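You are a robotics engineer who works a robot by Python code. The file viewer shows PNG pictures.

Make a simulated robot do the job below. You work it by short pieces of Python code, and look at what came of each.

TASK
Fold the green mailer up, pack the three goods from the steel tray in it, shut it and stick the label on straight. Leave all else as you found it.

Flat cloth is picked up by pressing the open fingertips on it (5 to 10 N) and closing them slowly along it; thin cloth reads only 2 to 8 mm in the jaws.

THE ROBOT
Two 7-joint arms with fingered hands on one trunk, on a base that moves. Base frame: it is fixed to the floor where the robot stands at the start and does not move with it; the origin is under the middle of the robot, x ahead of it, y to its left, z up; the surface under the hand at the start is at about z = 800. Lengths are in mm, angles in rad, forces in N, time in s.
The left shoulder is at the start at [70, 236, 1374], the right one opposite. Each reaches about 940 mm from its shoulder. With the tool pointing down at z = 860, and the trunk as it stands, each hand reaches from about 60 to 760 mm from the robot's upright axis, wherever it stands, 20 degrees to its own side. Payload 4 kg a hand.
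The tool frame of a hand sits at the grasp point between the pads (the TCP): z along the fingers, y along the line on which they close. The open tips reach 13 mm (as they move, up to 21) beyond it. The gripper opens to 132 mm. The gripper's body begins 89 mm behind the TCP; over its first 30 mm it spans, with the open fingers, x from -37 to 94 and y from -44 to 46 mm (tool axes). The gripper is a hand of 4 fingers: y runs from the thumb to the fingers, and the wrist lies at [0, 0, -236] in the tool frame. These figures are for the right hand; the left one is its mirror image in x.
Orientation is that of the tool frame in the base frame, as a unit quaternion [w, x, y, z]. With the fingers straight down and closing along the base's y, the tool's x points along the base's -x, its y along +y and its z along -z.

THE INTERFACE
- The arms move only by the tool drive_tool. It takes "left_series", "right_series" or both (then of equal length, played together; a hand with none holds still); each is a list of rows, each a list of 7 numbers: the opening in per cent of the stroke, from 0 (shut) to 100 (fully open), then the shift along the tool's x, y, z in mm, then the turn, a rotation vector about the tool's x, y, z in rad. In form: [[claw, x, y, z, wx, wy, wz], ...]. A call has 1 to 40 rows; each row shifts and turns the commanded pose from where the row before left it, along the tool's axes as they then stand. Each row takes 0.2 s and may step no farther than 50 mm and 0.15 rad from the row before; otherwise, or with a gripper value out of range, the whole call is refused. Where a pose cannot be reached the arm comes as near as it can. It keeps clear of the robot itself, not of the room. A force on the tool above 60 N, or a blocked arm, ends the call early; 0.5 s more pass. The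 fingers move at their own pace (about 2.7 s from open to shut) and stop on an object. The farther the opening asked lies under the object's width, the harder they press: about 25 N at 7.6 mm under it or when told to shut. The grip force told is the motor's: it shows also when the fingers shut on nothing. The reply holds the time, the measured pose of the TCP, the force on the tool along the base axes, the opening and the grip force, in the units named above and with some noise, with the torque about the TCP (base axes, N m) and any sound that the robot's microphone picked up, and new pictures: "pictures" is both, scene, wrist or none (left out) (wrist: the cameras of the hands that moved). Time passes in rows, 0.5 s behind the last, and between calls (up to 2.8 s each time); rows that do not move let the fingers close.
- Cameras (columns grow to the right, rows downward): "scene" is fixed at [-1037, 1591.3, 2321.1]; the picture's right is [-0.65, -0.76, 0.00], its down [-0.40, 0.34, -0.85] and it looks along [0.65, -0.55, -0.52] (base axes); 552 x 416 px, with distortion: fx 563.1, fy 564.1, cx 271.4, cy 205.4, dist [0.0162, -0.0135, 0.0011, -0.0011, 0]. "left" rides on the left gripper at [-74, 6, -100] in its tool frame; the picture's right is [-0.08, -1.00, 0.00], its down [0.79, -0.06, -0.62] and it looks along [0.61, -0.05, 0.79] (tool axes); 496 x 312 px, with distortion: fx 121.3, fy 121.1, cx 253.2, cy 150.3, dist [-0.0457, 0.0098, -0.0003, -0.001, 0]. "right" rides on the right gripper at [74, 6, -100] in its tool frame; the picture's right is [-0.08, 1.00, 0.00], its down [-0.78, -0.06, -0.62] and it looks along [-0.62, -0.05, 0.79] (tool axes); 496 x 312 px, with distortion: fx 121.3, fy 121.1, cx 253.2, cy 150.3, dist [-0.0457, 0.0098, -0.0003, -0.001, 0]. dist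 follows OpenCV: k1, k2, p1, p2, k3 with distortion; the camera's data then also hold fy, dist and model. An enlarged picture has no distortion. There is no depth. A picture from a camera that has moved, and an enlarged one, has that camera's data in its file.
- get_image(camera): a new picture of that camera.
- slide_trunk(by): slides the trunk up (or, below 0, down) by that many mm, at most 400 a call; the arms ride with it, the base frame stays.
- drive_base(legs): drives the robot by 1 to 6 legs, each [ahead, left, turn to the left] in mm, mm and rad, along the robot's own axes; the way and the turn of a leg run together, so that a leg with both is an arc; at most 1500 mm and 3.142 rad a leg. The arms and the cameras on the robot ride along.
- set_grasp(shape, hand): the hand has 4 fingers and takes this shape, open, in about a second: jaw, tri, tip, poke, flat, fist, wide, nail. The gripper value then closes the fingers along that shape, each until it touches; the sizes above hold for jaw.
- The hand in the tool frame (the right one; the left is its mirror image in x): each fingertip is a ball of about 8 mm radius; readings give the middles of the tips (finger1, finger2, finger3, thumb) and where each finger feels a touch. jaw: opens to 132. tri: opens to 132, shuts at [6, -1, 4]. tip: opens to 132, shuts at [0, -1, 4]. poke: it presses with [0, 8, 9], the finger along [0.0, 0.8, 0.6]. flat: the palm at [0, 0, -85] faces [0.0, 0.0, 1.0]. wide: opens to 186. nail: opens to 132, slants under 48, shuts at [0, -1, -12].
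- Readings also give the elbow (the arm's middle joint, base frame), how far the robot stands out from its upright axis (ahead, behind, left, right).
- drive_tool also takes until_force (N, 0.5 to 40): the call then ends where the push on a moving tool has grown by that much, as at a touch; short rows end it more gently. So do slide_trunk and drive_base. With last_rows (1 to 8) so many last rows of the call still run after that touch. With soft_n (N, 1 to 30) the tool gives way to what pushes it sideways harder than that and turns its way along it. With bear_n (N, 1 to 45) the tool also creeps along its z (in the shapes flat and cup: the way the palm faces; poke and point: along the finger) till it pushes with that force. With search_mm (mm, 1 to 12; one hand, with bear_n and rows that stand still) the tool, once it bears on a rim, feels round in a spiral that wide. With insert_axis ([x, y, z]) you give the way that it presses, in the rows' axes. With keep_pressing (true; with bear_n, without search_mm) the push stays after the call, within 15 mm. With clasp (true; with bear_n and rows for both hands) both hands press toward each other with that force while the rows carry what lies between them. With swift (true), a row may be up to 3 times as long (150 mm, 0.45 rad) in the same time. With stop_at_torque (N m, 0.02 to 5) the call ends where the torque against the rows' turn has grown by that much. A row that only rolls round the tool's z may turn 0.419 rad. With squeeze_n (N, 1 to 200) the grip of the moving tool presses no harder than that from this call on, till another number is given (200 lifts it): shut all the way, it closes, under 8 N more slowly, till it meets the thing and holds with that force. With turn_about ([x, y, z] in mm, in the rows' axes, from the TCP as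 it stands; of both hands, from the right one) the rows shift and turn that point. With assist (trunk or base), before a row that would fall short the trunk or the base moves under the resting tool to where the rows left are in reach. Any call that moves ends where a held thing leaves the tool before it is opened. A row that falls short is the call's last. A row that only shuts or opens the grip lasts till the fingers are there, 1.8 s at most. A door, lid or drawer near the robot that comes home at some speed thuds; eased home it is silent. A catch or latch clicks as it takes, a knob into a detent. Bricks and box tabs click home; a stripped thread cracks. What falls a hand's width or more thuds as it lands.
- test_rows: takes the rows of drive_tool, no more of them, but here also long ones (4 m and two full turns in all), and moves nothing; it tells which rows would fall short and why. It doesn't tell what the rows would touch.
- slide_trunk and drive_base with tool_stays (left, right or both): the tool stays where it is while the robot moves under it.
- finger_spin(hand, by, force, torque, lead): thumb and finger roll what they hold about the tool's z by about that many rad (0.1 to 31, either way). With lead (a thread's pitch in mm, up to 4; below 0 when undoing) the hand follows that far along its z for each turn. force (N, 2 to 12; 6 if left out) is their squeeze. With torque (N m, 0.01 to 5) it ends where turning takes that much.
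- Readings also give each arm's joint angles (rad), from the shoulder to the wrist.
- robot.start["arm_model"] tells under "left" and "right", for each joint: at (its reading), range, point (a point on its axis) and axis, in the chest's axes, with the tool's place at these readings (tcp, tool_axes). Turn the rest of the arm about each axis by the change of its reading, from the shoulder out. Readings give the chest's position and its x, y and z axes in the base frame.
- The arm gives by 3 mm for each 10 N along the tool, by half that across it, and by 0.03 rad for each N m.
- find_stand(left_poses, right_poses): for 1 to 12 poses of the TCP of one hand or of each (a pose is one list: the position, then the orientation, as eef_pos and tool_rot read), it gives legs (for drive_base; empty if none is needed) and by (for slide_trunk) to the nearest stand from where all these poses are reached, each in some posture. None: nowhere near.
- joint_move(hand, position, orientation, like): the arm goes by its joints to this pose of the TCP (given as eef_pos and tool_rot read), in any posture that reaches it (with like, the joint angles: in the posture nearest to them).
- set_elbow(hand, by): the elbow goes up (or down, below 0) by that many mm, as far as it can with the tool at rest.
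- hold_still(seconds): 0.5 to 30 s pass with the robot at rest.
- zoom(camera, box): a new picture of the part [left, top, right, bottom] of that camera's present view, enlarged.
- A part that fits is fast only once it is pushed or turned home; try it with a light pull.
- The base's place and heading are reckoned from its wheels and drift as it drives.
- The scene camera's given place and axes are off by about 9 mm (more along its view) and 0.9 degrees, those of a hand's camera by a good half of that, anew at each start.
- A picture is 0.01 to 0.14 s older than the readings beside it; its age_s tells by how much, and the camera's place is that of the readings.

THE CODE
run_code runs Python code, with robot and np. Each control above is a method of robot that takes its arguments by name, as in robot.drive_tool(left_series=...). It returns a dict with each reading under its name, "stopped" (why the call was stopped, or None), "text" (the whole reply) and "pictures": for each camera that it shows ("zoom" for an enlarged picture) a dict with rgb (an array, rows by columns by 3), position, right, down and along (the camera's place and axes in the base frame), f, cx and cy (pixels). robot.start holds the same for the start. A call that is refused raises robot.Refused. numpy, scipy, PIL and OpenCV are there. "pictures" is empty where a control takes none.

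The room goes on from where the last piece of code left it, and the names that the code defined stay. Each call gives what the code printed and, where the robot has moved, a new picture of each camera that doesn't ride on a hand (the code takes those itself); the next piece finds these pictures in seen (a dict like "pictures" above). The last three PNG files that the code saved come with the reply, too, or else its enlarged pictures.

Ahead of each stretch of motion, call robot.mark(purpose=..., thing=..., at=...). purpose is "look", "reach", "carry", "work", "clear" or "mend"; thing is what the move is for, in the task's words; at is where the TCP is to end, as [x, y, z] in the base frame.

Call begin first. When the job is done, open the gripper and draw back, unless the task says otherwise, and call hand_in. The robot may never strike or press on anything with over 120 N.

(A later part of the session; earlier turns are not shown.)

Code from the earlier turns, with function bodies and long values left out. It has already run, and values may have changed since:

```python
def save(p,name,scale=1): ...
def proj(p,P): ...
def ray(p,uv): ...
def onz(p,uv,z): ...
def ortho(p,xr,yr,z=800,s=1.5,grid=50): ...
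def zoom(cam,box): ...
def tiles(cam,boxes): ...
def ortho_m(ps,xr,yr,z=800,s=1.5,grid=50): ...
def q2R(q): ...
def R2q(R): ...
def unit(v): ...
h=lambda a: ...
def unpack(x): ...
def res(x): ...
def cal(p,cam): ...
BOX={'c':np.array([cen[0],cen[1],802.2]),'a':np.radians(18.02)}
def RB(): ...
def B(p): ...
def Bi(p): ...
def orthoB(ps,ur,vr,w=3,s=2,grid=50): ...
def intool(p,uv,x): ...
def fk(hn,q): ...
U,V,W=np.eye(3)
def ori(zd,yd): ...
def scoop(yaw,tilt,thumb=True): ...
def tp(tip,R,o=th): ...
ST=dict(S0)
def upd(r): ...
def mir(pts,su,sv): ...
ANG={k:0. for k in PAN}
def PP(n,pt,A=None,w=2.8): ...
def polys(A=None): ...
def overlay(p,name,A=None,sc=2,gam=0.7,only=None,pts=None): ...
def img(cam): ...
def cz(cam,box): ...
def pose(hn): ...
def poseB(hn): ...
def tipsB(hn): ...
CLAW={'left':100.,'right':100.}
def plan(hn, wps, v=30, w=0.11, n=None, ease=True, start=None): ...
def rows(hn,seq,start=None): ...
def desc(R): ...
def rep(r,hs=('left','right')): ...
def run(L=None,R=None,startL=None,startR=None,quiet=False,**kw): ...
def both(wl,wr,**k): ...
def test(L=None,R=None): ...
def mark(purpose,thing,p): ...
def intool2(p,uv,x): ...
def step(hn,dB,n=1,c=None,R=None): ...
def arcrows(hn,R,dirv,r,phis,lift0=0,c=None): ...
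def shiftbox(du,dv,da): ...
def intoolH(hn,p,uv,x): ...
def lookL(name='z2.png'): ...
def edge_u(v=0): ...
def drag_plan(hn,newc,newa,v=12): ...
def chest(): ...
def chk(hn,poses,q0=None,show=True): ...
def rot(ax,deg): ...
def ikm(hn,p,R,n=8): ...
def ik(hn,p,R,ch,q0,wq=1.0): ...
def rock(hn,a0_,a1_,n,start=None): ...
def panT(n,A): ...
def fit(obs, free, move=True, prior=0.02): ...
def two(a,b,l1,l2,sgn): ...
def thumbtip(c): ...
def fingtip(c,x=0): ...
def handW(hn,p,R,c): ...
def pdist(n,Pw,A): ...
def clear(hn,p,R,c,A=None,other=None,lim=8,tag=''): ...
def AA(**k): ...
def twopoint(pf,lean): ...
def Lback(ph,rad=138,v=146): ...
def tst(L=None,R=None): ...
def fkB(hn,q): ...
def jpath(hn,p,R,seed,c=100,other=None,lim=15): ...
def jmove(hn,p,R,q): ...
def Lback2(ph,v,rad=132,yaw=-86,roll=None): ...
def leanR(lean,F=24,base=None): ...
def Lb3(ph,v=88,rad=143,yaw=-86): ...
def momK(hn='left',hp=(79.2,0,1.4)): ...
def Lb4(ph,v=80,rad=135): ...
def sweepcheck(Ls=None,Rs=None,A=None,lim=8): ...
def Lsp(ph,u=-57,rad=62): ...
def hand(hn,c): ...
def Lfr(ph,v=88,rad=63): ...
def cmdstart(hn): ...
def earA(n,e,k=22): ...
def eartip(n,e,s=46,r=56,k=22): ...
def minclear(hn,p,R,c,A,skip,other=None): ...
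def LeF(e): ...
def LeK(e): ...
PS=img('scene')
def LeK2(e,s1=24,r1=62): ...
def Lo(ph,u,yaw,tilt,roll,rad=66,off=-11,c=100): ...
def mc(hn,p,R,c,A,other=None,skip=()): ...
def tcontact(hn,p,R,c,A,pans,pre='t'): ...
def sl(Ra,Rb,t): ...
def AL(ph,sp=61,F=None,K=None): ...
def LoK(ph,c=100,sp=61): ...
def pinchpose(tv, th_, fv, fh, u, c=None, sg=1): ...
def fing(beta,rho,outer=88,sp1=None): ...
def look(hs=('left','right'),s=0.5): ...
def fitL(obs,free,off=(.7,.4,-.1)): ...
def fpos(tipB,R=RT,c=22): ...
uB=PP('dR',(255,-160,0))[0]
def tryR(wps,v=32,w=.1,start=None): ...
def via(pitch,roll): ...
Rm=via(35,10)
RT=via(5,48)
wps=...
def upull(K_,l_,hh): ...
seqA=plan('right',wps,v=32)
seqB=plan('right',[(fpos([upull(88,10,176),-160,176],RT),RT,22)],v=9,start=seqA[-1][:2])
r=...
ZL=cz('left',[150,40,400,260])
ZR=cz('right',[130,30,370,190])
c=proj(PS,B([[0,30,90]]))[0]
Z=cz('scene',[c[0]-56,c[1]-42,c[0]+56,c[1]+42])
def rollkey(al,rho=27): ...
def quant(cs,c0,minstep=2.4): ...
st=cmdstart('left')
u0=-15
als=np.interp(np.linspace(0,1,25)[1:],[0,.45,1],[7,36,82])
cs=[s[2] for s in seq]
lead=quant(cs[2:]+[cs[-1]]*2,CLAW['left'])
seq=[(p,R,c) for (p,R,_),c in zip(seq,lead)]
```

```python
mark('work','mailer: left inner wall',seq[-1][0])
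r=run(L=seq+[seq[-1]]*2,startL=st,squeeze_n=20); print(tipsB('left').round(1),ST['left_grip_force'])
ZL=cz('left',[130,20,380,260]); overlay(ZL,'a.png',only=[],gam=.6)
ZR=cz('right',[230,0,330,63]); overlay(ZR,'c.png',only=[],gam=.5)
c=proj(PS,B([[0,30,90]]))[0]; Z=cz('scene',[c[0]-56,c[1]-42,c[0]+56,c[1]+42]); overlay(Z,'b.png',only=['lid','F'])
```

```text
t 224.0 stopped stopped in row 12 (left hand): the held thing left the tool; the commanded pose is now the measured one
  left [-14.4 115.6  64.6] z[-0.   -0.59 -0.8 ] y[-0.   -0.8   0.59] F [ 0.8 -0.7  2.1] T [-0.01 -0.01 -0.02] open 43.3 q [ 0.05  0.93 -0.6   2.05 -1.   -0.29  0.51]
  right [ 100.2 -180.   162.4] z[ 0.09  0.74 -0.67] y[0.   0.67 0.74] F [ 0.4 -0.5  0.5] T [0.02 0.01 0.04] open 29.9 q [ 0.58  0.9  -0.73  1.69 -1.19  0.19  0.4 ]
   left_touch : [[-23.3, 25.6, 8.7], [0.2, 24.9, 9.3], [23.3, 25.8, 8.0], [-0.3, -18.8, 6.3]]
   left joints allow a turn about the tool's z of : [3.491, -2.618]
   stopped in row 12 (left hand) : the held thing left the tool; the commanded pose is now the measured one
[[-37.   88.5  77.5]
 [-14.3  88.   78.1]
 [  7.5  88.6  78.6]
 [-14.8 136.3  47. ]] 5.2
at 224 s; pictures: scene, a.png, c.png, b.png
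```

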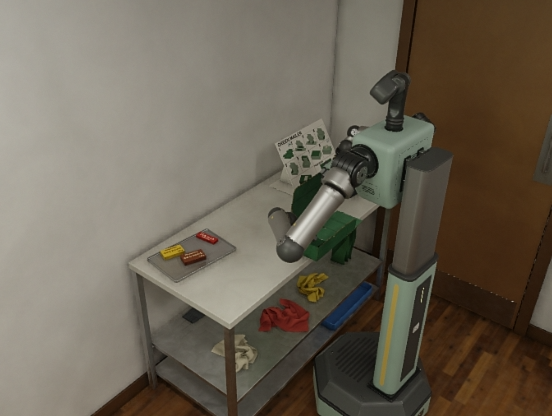

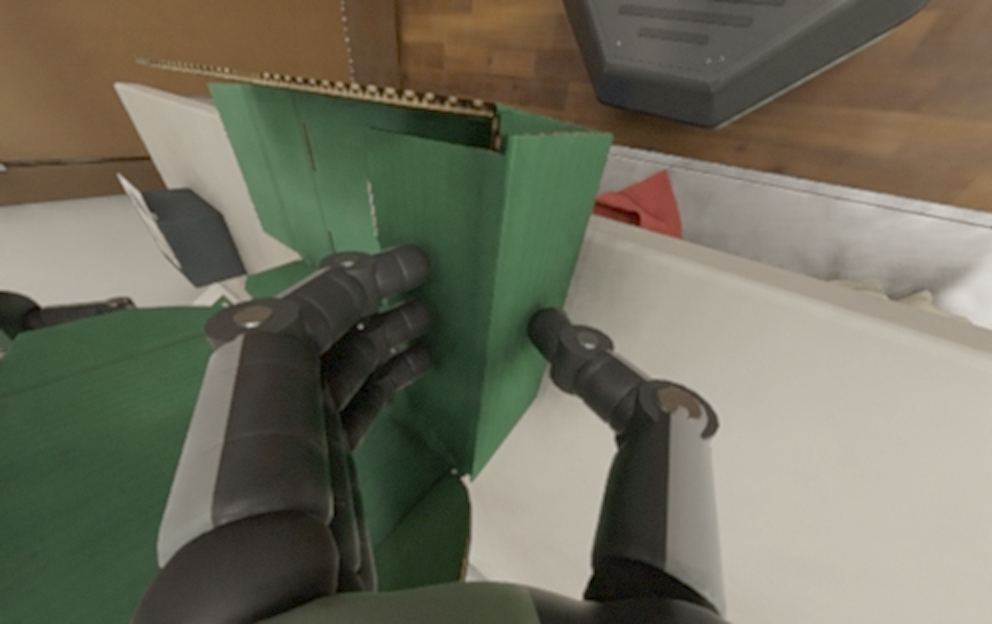

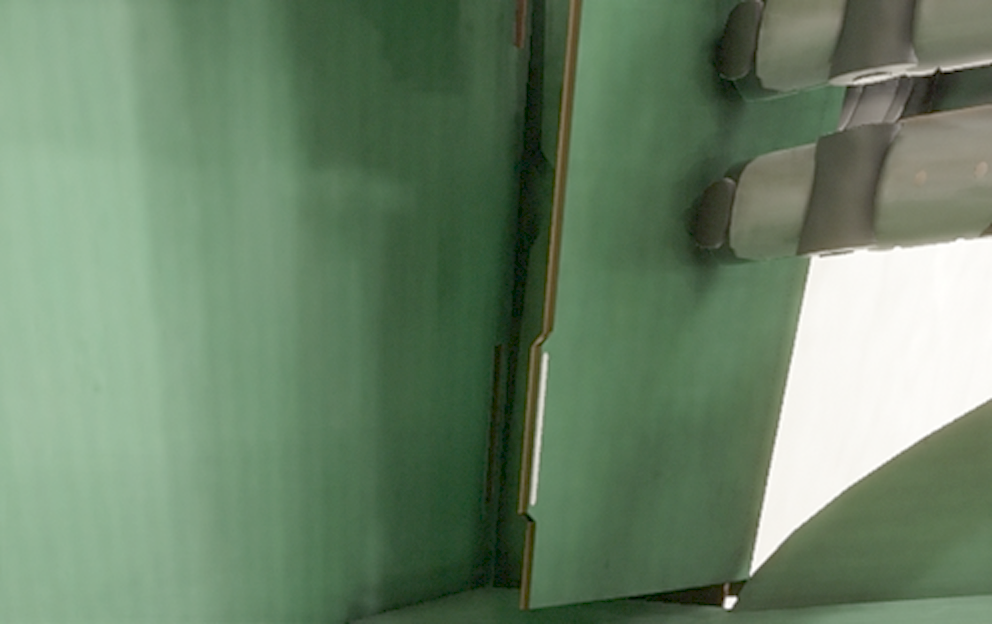

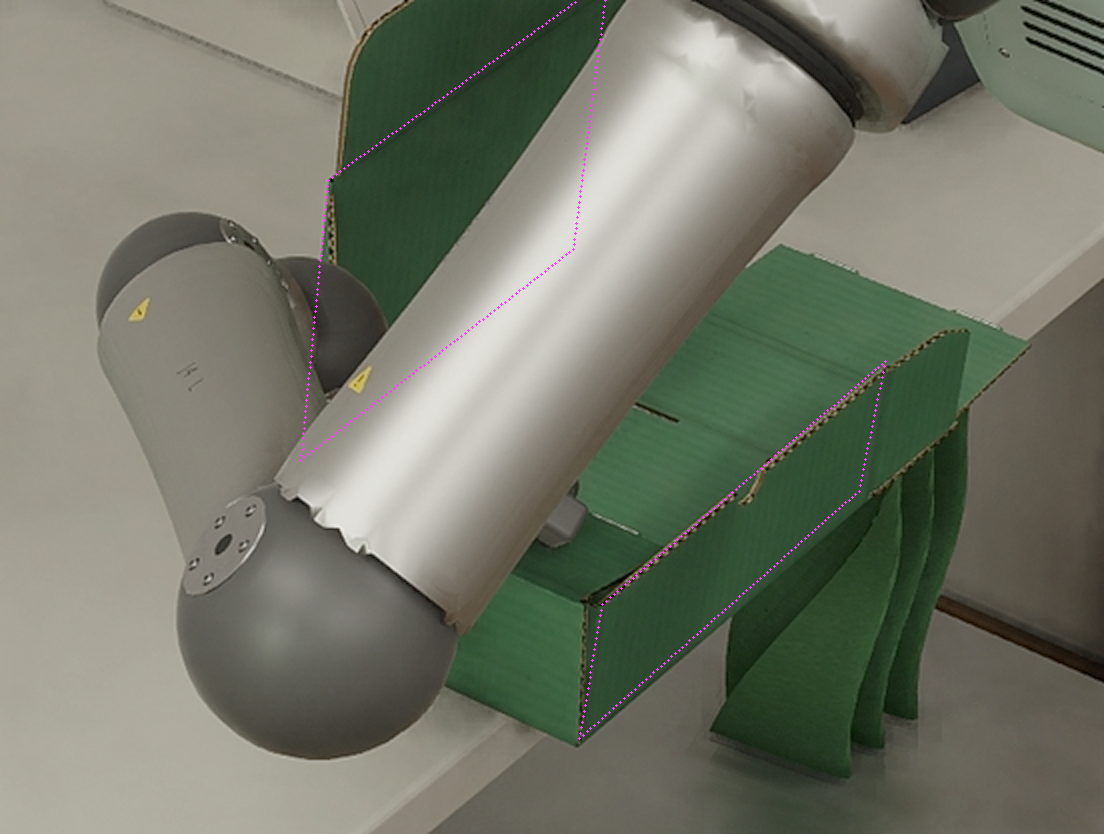

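```python
CLAW['left']=21.7
look(['left'],0.5); print(ST['left_fingertips'])
ZL=cz('left',[130,20,380,260]); overlay(ZL,'a.png',only=[],gam=.6)
```

```text
t 224.5 stopped None
  left [-14.4 115.5  64.6] z[-0.   -0.59 -0.8 ] y[-0.   -0.8   0.59] F [ 0.6 -1.5  2.5] T [-0.04 -0.    0.01] open 40.8 q [ 0.05  0.93 -0.6   2.05 -1.   -0.29  0.51]
   left_mean force : [0.18, -0.38, 2.68]
   left_touch : [[-22.8, 24.6, 9.3], [-0.1, 23.8, 8.6], [22.7, 23.6, 8.6], [0.4, -19.2, 6.9]]
   right_mean force : [-0.35, 0.04, -0.29]
left tips [[-37.8, 90.0, 77.7], [-14.3, 87.9, 78.1], [7.5, 88.5, 78.6], [-14.5, 135.5, 47.9]] grip 5.2 meanF [ 0.1 -0.4  2.7]
[[-23.2, 28.4, 4.7], [0.3, 30.2, 5.5], [22.1, 29.9, 4.7], [-0.2, -26.0, 1.5]]
at 224 s; pictures: scene, a.png
```

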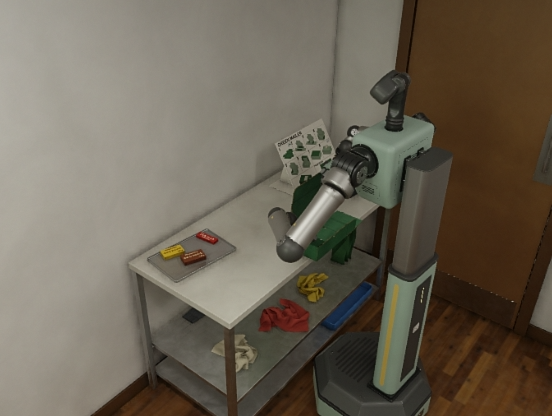

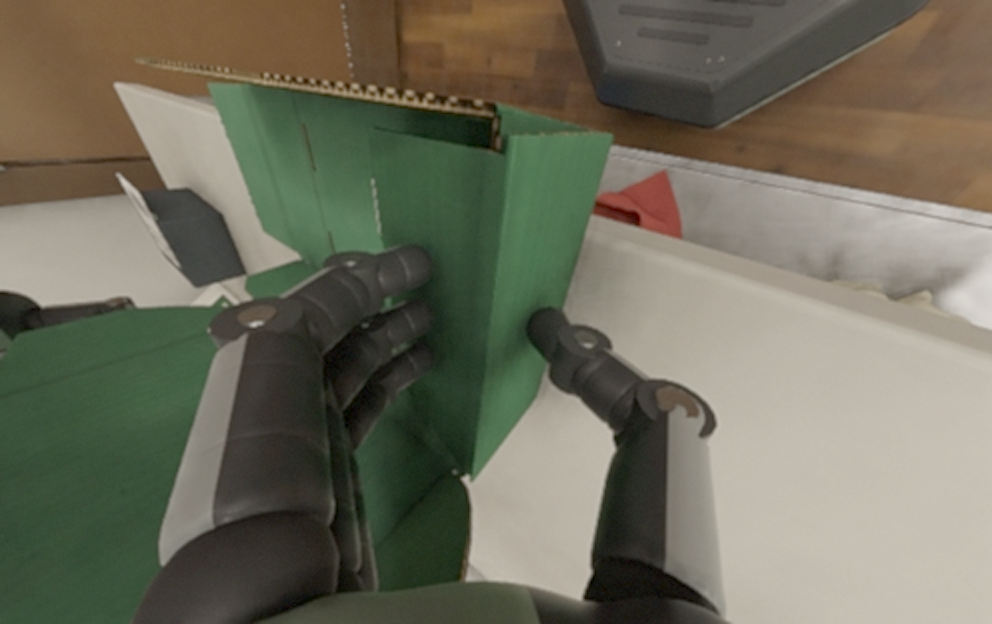

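```python
aa=np.linspace(20,90,71); LL=np.array([np.hypot(k[0]-k[2],k[1]-k[3]) for k in (rollkey(a,28.8) for a in aa)])
T=tipsB('left'); L0=np.linalg.norm(T[:3].mean(0)[1:]-T[3][1:]); print(L0,np.interp(-L0,-LL,aa),LL[::10].round(1))
Ls=np.linspace(L0,28,29)[1:]; als=np.interp(-Ls,-LL,aa)
seq=[pinchpose(*rollkey(a,28.8),-15) for a in als]; cs=np.array([s[2] for s in seq])
cmd=[]
for i in range(len(seq)):
    want=cs[min(i+6,len(cs)-1)]-2.5
    cmd.append(21.7 if want>19.5 else 17. if want>14.5 else 12.5 if want>10 else 8. if want>6 else 4.)
seq=[(p,R,c) for (p,R,_),c in zip(seq,cmd)]; print(cmd,seq[0][0],desc(seq[0][1]),seq[-1][0],desc(seq[-1][1])); print(tst(seq))
mark('work','mailer: left inner wall',seq[-1][0])
r=run(L=seq,squeeze_n=20); print(tipsB('left').round(1),ST['left_grip_force'])
ZL=cz('left',[130,20,380,260]); overlay(ZL,'a.png',only=[],gam=.6)
ZR=cz('right',[230,0,330,63]); overlay(ZR,'c.png',only=[],gam=.5)
```

```text
55.6070940795995 29.352886351331357 [63.4 55.1 49.  43.6 38.8 34.4 29.8 24.9]
[21.7, 21.7, 21.7, 17.0, 17.0, 17.0, 17.0, 17.0, 17.0, 12.5, 12.5, 12.5, 12.5, 12.5, 12.5, 8.0, 8.0, 8.0, 8.0, 8.0, 8.0, 4.0, 4.0, 4.0, 4.0, 4.0, 4.0, 4.0] [-15.   114.66  62.63] z[ 0.  -0.6 -0.8] y[ 0.  -0.8  0.6] [-15.   118.88  57.09] z[ 0.   -0.07 -1.  ] y[ 0.   -1.    0.07]
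every row is in reach
t 230.4 stopped None
  left [-15.  119.1  57.7] z[ 0.   -0.07 -1.  ] y[ 0.   -1.    0.07] F [ 0.1 -1.5  2.2] T [-0.07 -0.07 -0.01] open 29.1 q [ 0.88  0.7  -1.47  2.08 -1.41 -0.62  1.38]
  right [ 100.4 -181.2  162.5] z[ 0.09  0.74 -0.67] y[0.   0.67 0.74] F [-0.1 -0.7  0.1] T [ 0.04 -0.01 -0.01] open 29.9 q [ 0.57  0.9  -0.73  1.69 -1.19  0.19  0.4 ]
   left_touch : [[-23.3, 16.9, 7.9], [0.0, 17.2, 7.2], [22.5, 17.7, 8.8], [0.3, -12.5, 2.7]]
   left joints allow a turn about the tool's z of : [4.538, -1.571]
[[-37.7  96.   54.5]
 [-14.9  95.8  54.6]
 [  7.3  96.4  54. ]
 [-15.2 139.9  53.6]] 4.6
at 230 s; pictures: scene, a.png, c.png
```

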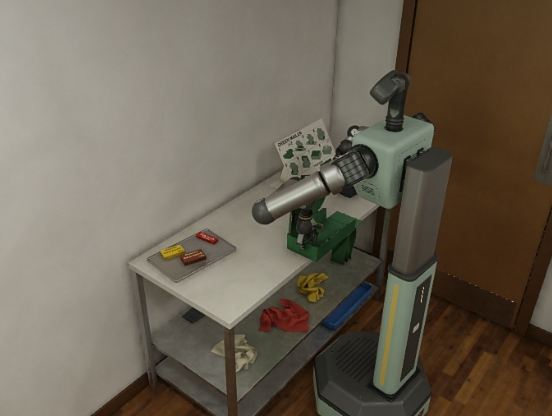

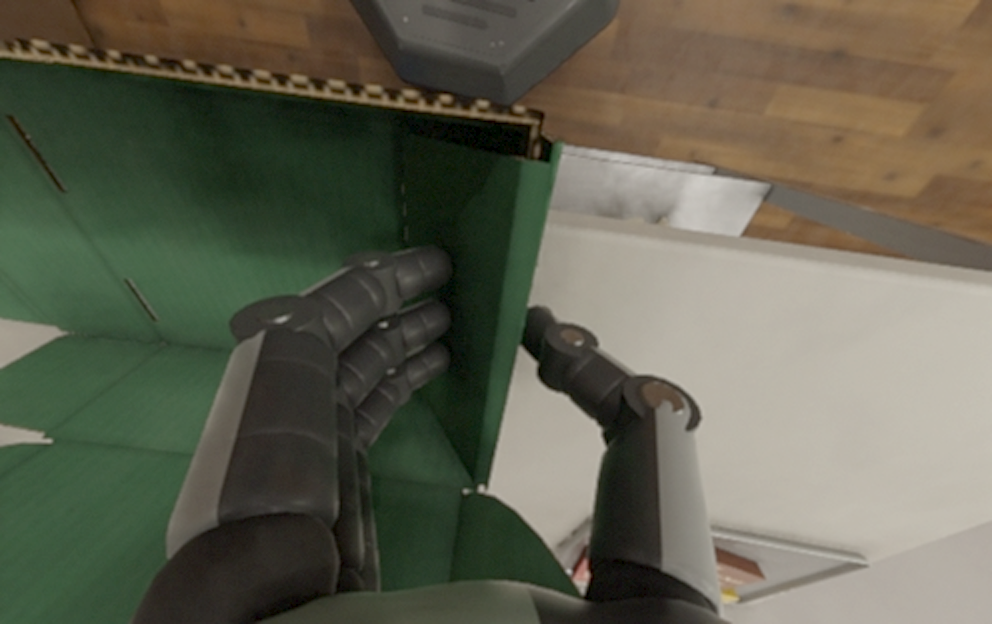

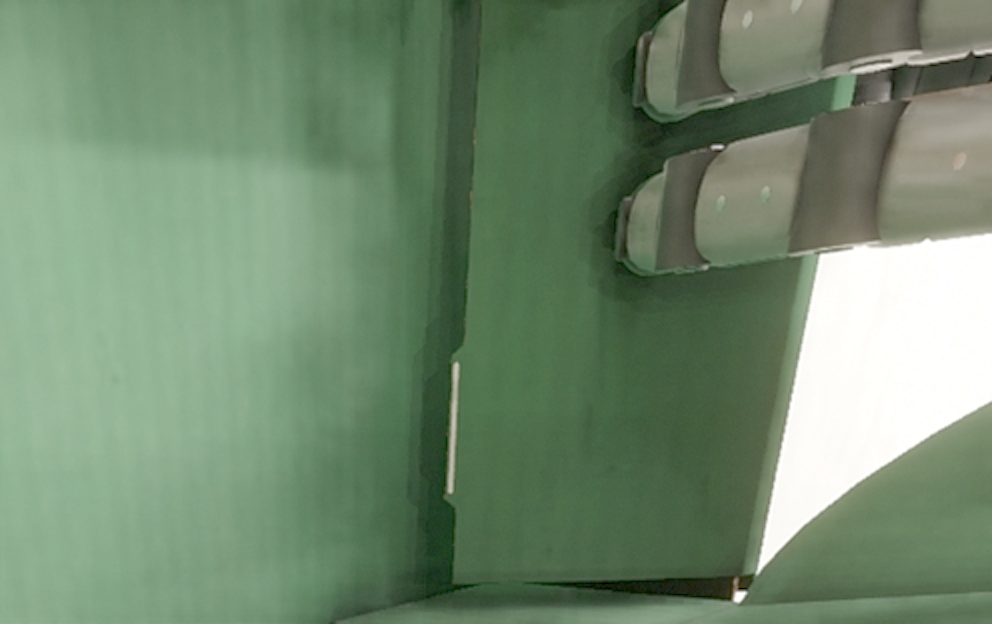

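```python
ANG.update(oL=85,sL=95,iL=55)
SL=[(-58,-117),(-26,-117),(26,-117),(58,-117)]
obs=[(ZL,(562,142),'oL',(-80.7,202.5,0)),(ZL,(403,137),'iL',(-73.4,284,0)),(ZL,(521,160),'sL',(-76.5,208.5,0)),(ZL,(488,484),'oL',(80.7,202.5,0)),(ZL,(541,111),'F',(-157,121,0)),(ZL,(10,117),'base',(-58,-117,2.8)),(ZL,(66,191),'base',(-26,-117,2.8)),(ZL,(127,280),'base',(26,-117,2.8)),(ZL,(157,320),'base',(58,-117,2.8)),(ZL,(163,342),'base',(78,-122,2.8))]
fit(obs,['oL','sL','iL','F'],move=True); print(tipsB('left').round(1))
overlay(ZL,'a.png',gam=.6)
c=proj(PS,B([[0,0,70]]))[0]; Z=cz('scene',[c[0]-60,c[1]-45,c[0]+60,c[1]+45]); overlay(Z,'b.png')
```

```text
{'oL': np.float64(87.5), 'sL': np.float64(98.8), 'iL': np.float64(46.7), 'F': np.float64(86.0)} move [-1.86  1.68 -1.09] res [-0.7  0.6  0.  -1.4  0.4  0.5  0.1  0.6 -2.3 -0.2  0.6  0.2 -0.8  0.1  0.4 -0.8 -0.1 -0.4  2.2 -1.2]
[[-37.7  93.6  54.5]
 [-14.9  93.9  54.6]
 [  7.3  94.9  54. ]
 [-15.9 138.   53.6]]
at 230 s; pictures: a.png, b.png
```

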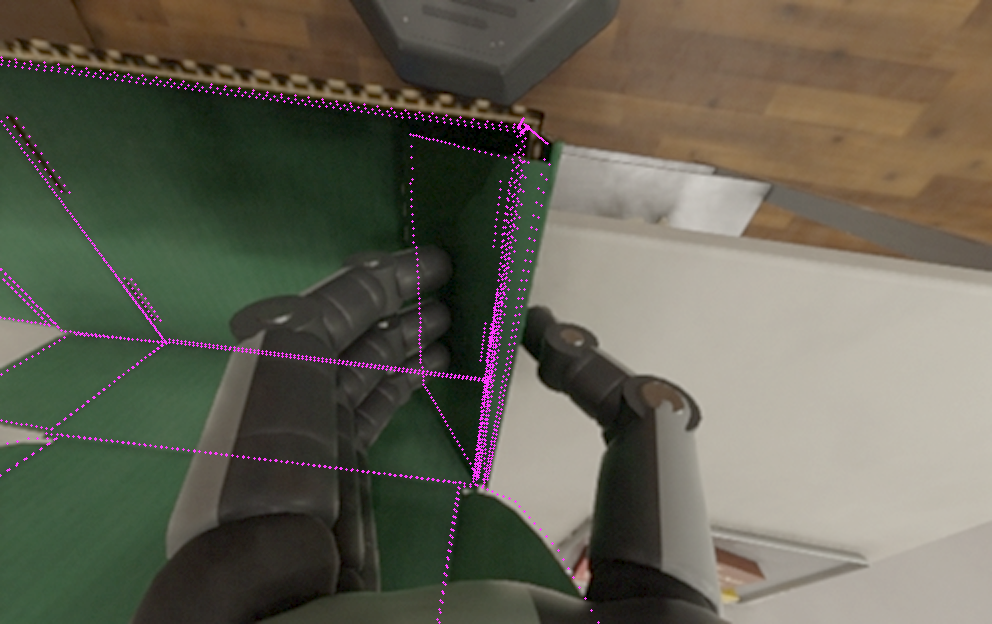

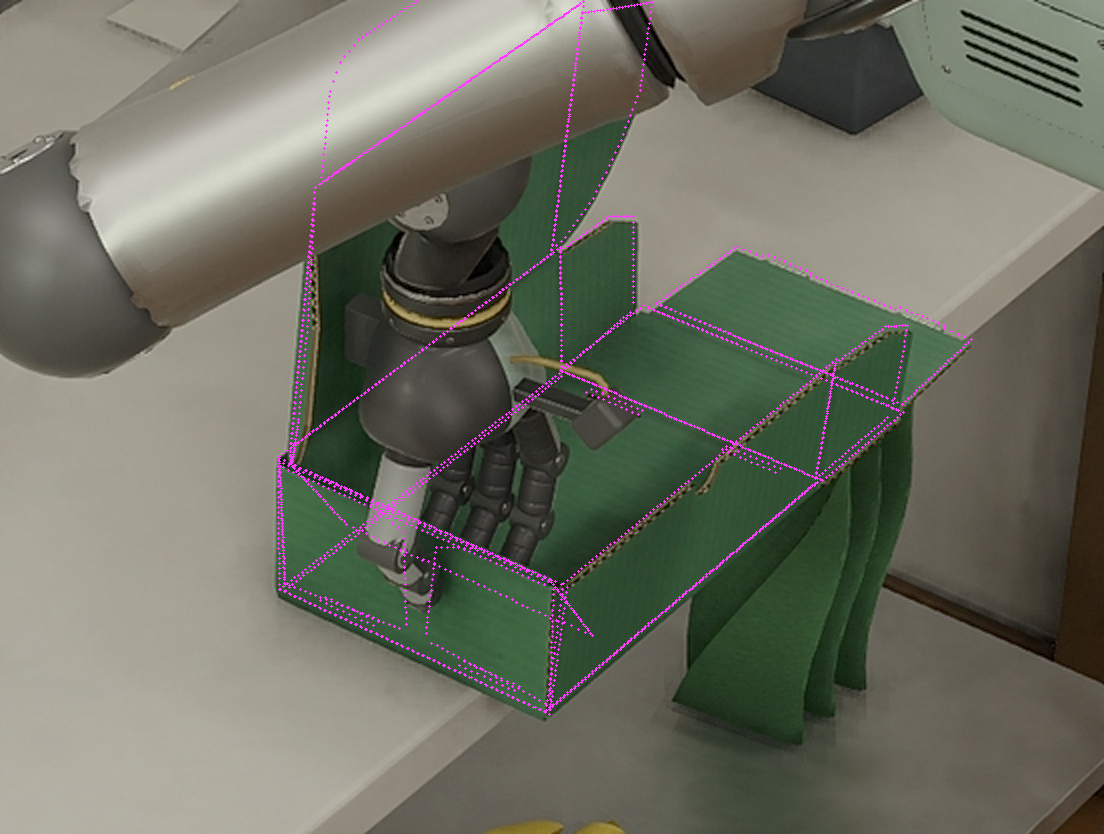

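```python
p,R=poseB('left'); RL=ori(-W,-V)
seq=plan('left',[(np.array([p[0],121.5,33]),RL,0)],n=14,ease=False); seq=[(a,b,0) for a,b,_ in seq]
mark('work','mailer: left inner wall',seq[-1][0])
r=run(L=seq+[seq[-1]]*3,squeeze_n=25,until_force=18); print(tipsB('left').round(1),ST['left_grip_force'])
ZL=cz('left',[130,20,380,260]); overlay(ZL,'a.png',only=[],gam=.5)
ZR=cz('right',[230,0,330,63]); overlay(ZR,'c.png',only=[],gam=.5)
```

```text
t 233.1 stopped stopped in row 11 (left hand): the force on the tool changed by as much as was asked; the commanded pose now lies on the row's line, as far along as the tool got
  left [-14.6 118.7  48.4] z[ 0.   -0.03 -1.  ] y[ 0.01 -1.    0.03] F [-1.1  0.6  4.7] T [-0.08  0.06  0.01] open 21.3 q [ 1.08  0.65 -1.75  2.05 -1.28 -0.57  1.44]
  right [ 105.5 -180.7  162.8] z[ 0.07  0.74 -0.67] y[-0.01  0.67  0.74] F [-0.3  0.9  0.3] T [ 0.01 -0.   -0.02] open 29.9 q [ 0.57  0.9  -0.73  1.69 -1.19  0.19  0.4 ]
   left_touch : [[-23.7, 11.1, 5.8], [-0.2, 12.0, 6.0], [22.4, 11.9, 5.9], [-0.4, -7.9, 2.1]]
   left joints allow a turn about the tool's z of : [4.712, -1.571]
   stopped in row 11 (left hand) : the force on the tool changed by as much as was asked; the commanded pose now lies on the row's line, as far along as the tool got
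[[-37.8 101.1  45.4]
 [-14.3 101.7  44.8]
 [  8.3 100.1  44.7]
 [-14.1 133.9  46.2]] 21.4
at 233 s; pictures: scene, a.png, c.png
```

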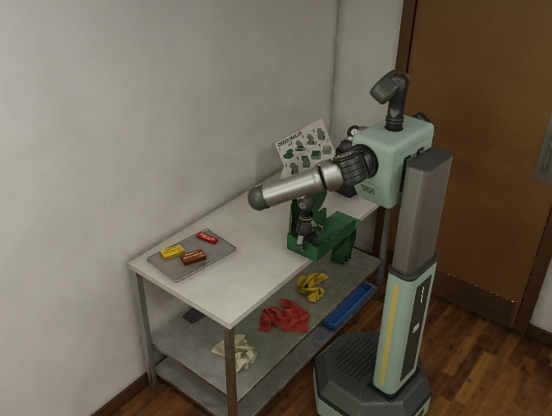

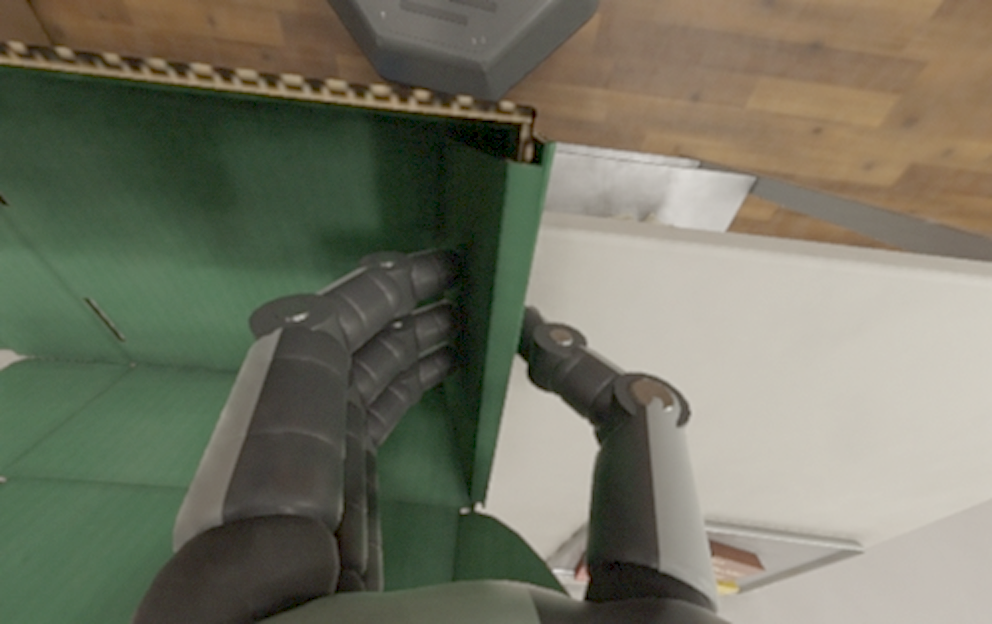

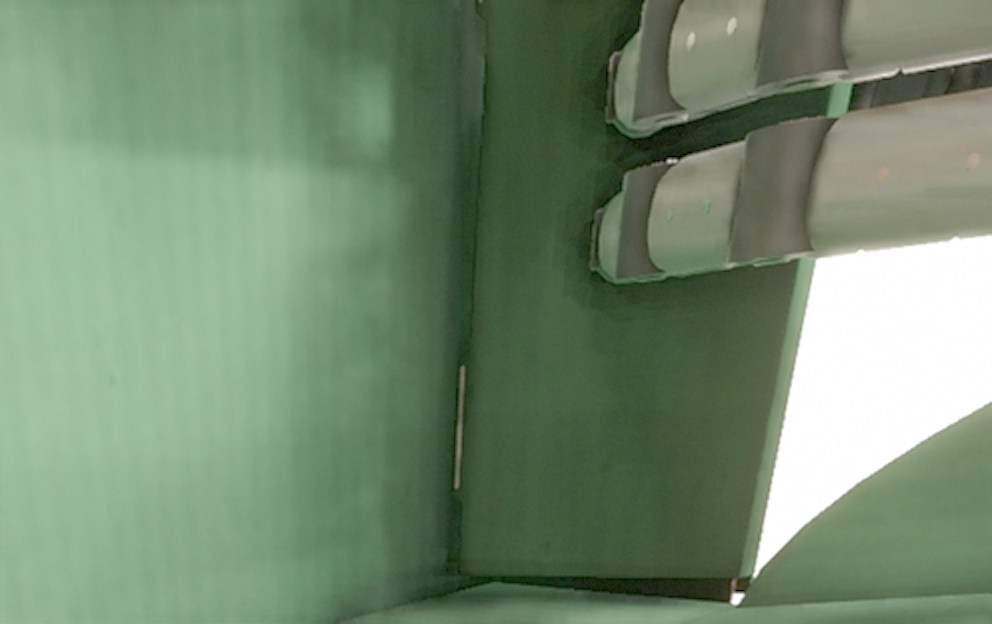

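```python
look(['left'],1.0)
ZL=cz('left',[200,50,320,260]); overlay(ZL,'a.png',only=[],gam=.45)
c=proj(PS,B([[-70,118,65]]))[0]; Z2_=cz('scene',[c[0]-14,c[1]-10.5,c[0]+14,c[1]+10.5]); overlay(Z2_,'b.png',only=[])
ZS=cz('left',[235,35,295,85]); overlay(ZS,'c.png',only=[],gam=.45)
```

```text
t 234.1 stopped None
  left [-14.6 118.4  48.6] z[ 0.   -0.02 -1.  ] y[ 0.01 -1.    0.02] F [0.8 0.3 5.9] T [-0.16 -0.01  0.01] open 20.6 q [ 1.08  0.64 -1.75  2.05 -1.28 -0.56  1.44]
   left_mean force : [0.08, 0.3, 5.68]
   left_touch : [[-22.3, 10.8, 6.3], [-0.1, 11.5, 5.3], [23.1, 12.1, 6.2], [-0.1, -8.9, 1.2]]
   right_mean force : [-0.1, 0.1, -0.05]
left tips [[-37.9, 100.9, 45.6], [-14.4, 101.4, 45.0], [9.1, 101.3, 44.1], [-14.2, 133.6, 46.4]] grip 25.1 meanF [0.1 0.3 5.7]
at 234 s; pictures: scene, a.png, b.png, c.png
```

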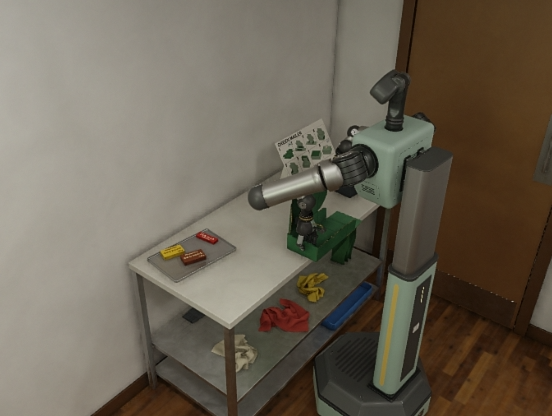

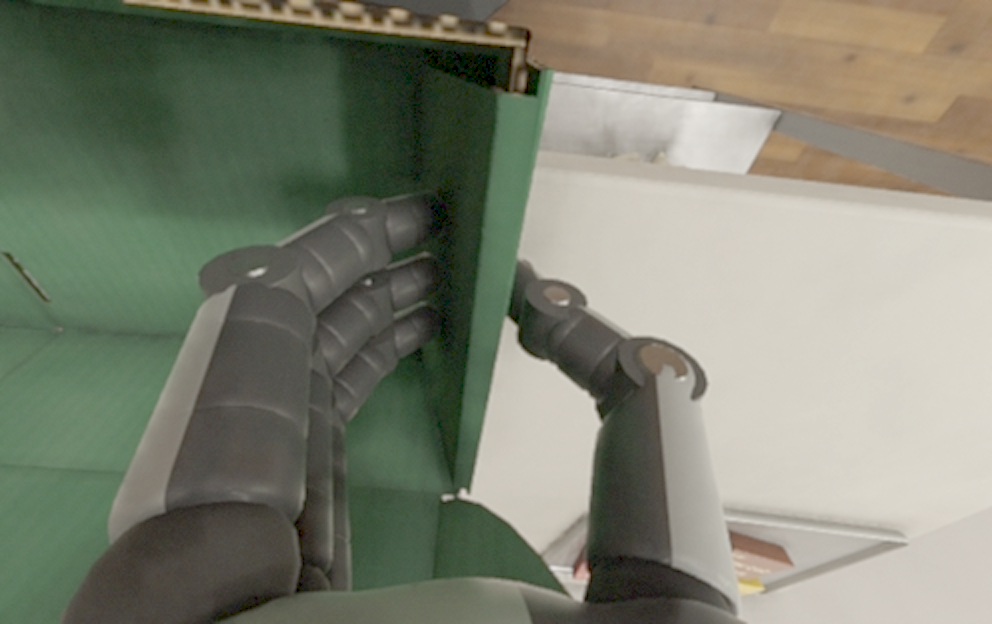

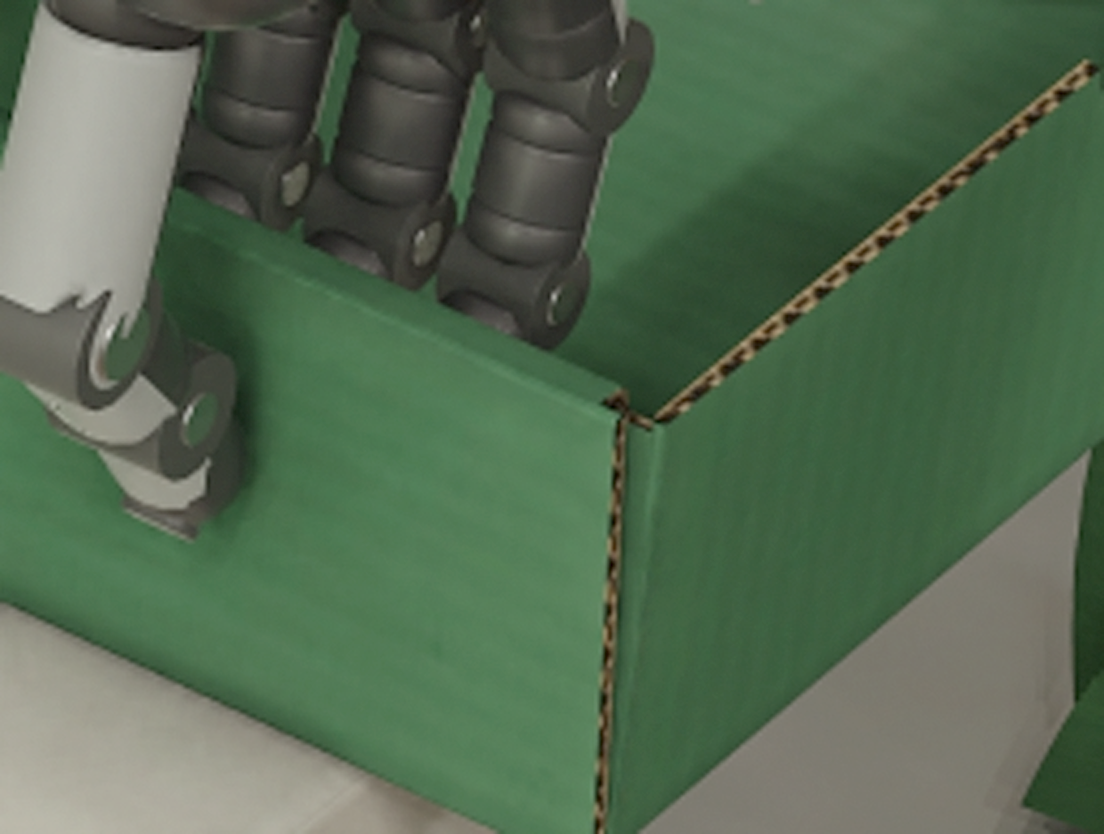

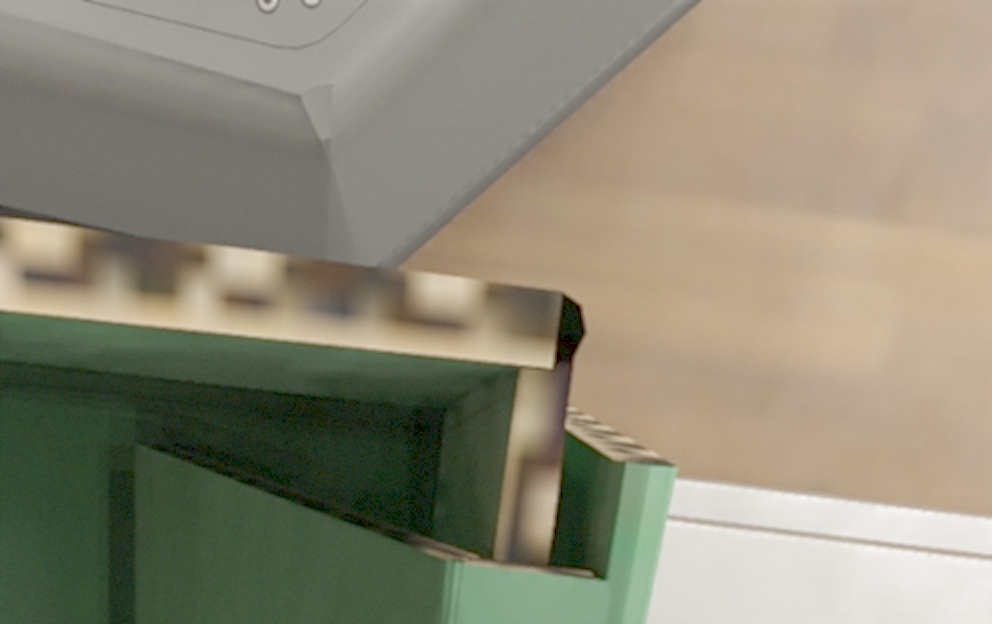

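```python
st=cmdstart('left'); p,R=poseB('left'); u0=p[0]
keys=[(118,48.5,18),(116,48,24),(113.5,45,28),(111.5,38,28),(110,30,28),(109.5,24,28),(109.5,22,28)]
seq=[(np.array([u0,v_,h_]),RL,c) for v_,h_,c in keys]
mark('mend','mailer: left inner wall',seq[-1][0])
r=run(L=seq,startL=st); print(tipsB('left').round(1),ST['left_grip_force'])
ZL=cz('left',[130,20,380,260]); overlay(ZL,'a.png',only=[],gam=.5)
ZR=cz('right',[230,0,330,63]); overlay(ZR,'c.png',only=[],gam=.5)
```

```text
t 236.7 stopped None
  left [-17.  112.8  22. ] z[-0.    0.01 -1.  ] y[-0.   -1.   -0.01] F [ 0.6  0.6 -0.1] T [-0.02 -0.01 -0.03] open 38.0 q [ 1.14  0.56 -1.91  1.97 -1.18 -0.55  1.45]
  right [ 105.7 -180.6  162.8] z[ 0.08  0.74 -0.67] y[-0.01  0.67  0.74] F [-0.5 -0.5  0.2] T [0.   0.01 0.  ] open 29.9 q [ 0.57  0.9  -0.73  1.69 -1.19  0.19  0.4 ]
   left_touch : [None, [-0.2, 19.7, 7.4], [22.7, 20.4, 9.2], [-0.4, -20.2, 2.9]]
   left joints allow a turn about the tool's z of : [4.712, -1.571]
[[-39.9  85.8  17.4]
 [-16.9  86.   17.1]
 [  5.6  85.9  16.5]
 [-16.1 142.5  18.5]] 0.1
at 237 s; pictures: scene, a.png, c.png
```

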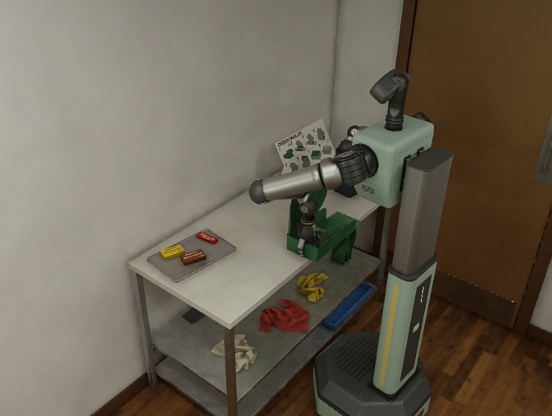

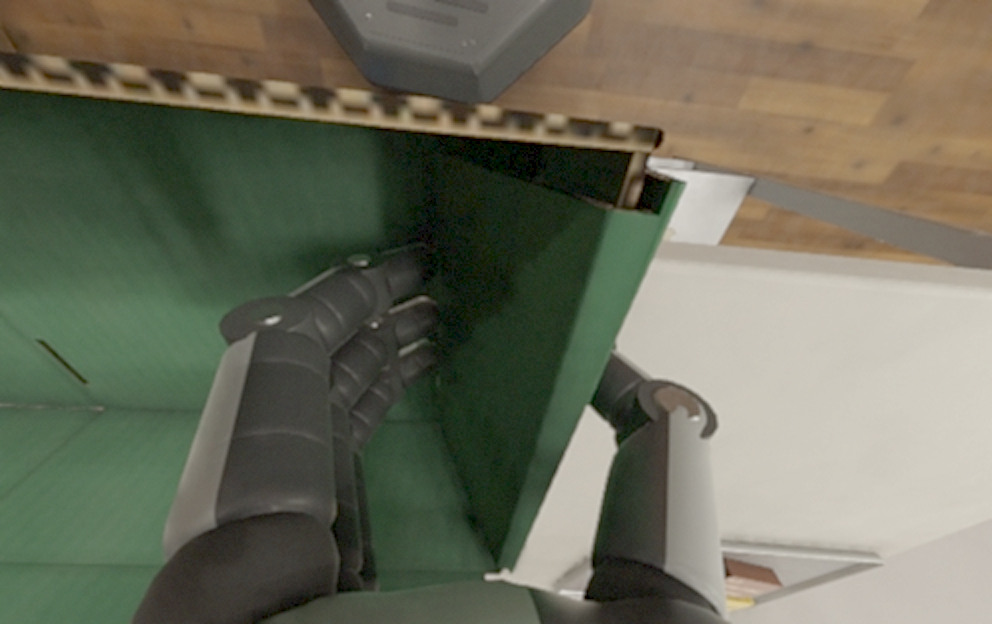

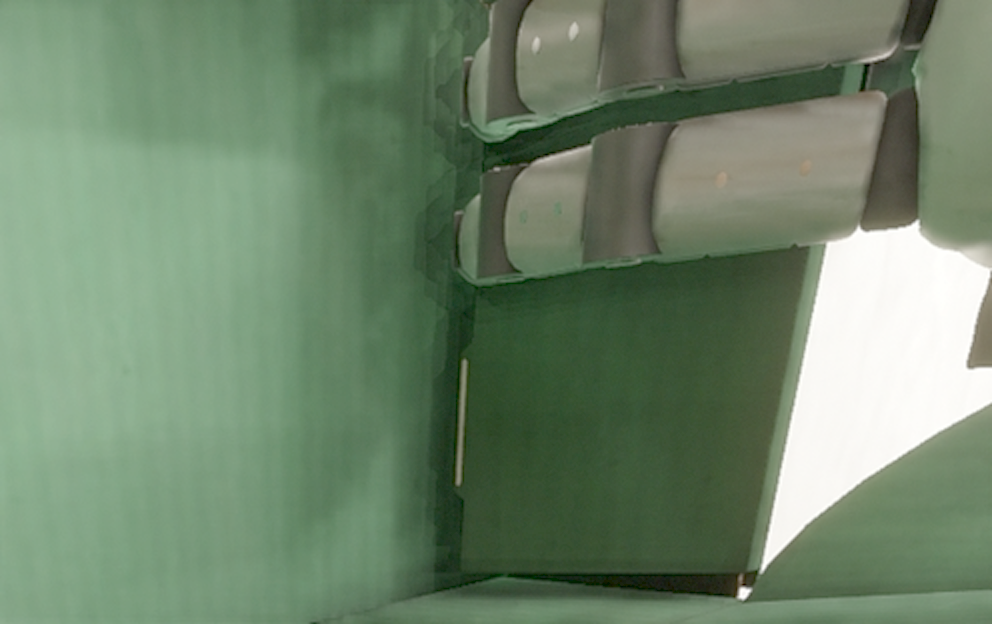

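```python
mark('work','mailer: left inner wall',poseB('left')[0])
r=upd(robot.drive_tool(left_series=[[0,0,0,0,0,0,0]]*14,squeeze_n=200)); CLAW['left']=0; rep(r,['left']); print(tipsB('left').round(1),ST['left_grip_force'])
ZL=cz('left',[130,20,380,260]); overlay(ZL,'a.png',only=[],gam=.45)
ZR=cz('right',[230,0,330,63]); overlay(ZR,'c.png',only=[],gam=.5)
```

```text
t 239.7 stopped None
  left [-16.7 112.6  21.8] z[-0.    0.01 -1.  ] y[-0.   -1.   -0.01] F [ 0.2 -0.6  0.2] T [-0.02  0.   -0.01] open 12.9 q [ 1.14  0.56 -1.91  1.96 -1.18 -0.55  1.45]
   left_mean force : [0.04, -0.12, 0.0]
   left_touch : [[-23.7, 5.2, 4.3], [0.4, 5.4, 3.7], [23.4, 6.5, 4.1], [-0.4, -4.1, 1.2]]
   right_mean force : [0.07, 0.0, -0.25]
   left joints allow a turn about the tool's z of : [4.712, -1.571]
   heard : click, click
[[-40.  101.9  17.7]
 [-16.5 101.4  17.6]
 [  6.7 102.   17.6]
 [-16.4 122.3  21.8]] 24.9
at 240 s; pictures: scene, a.png, c.png
```

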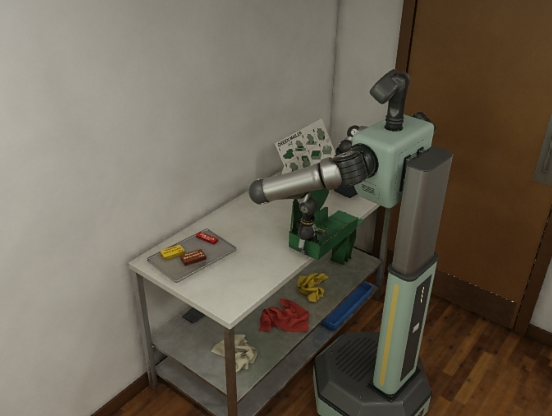

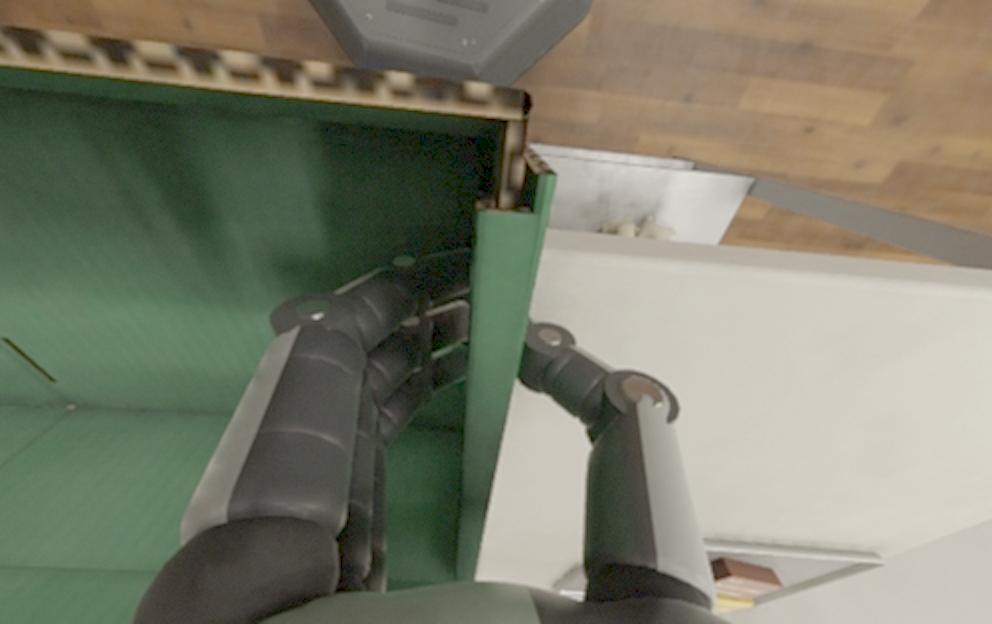

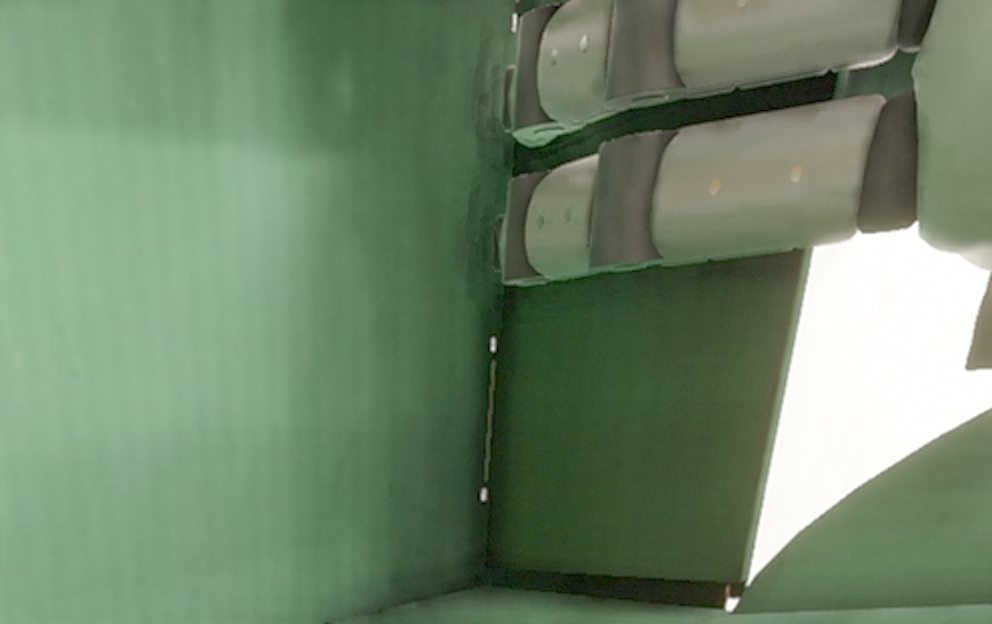

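```python
ANG.update(oL=90,sL=90,iL=90,F=83,K=86,eFL=90,eKL=90)
shiftbox(0,-8,0)
PR=img('right'); overlay(PR,'a.png',gam=.55)
c=proj(PS,B([[0,-30,70]]))[0]; Z=cz('scene',[c[0]-60,c[1]-45,c[0]+60,c[1]+45]); overlay(Z,'b.png')
PL=img('left'); overlay(PL,'c.png',gam=.55)
```

```text
at 240 s; pictures: a.png, b.png, c.png
```

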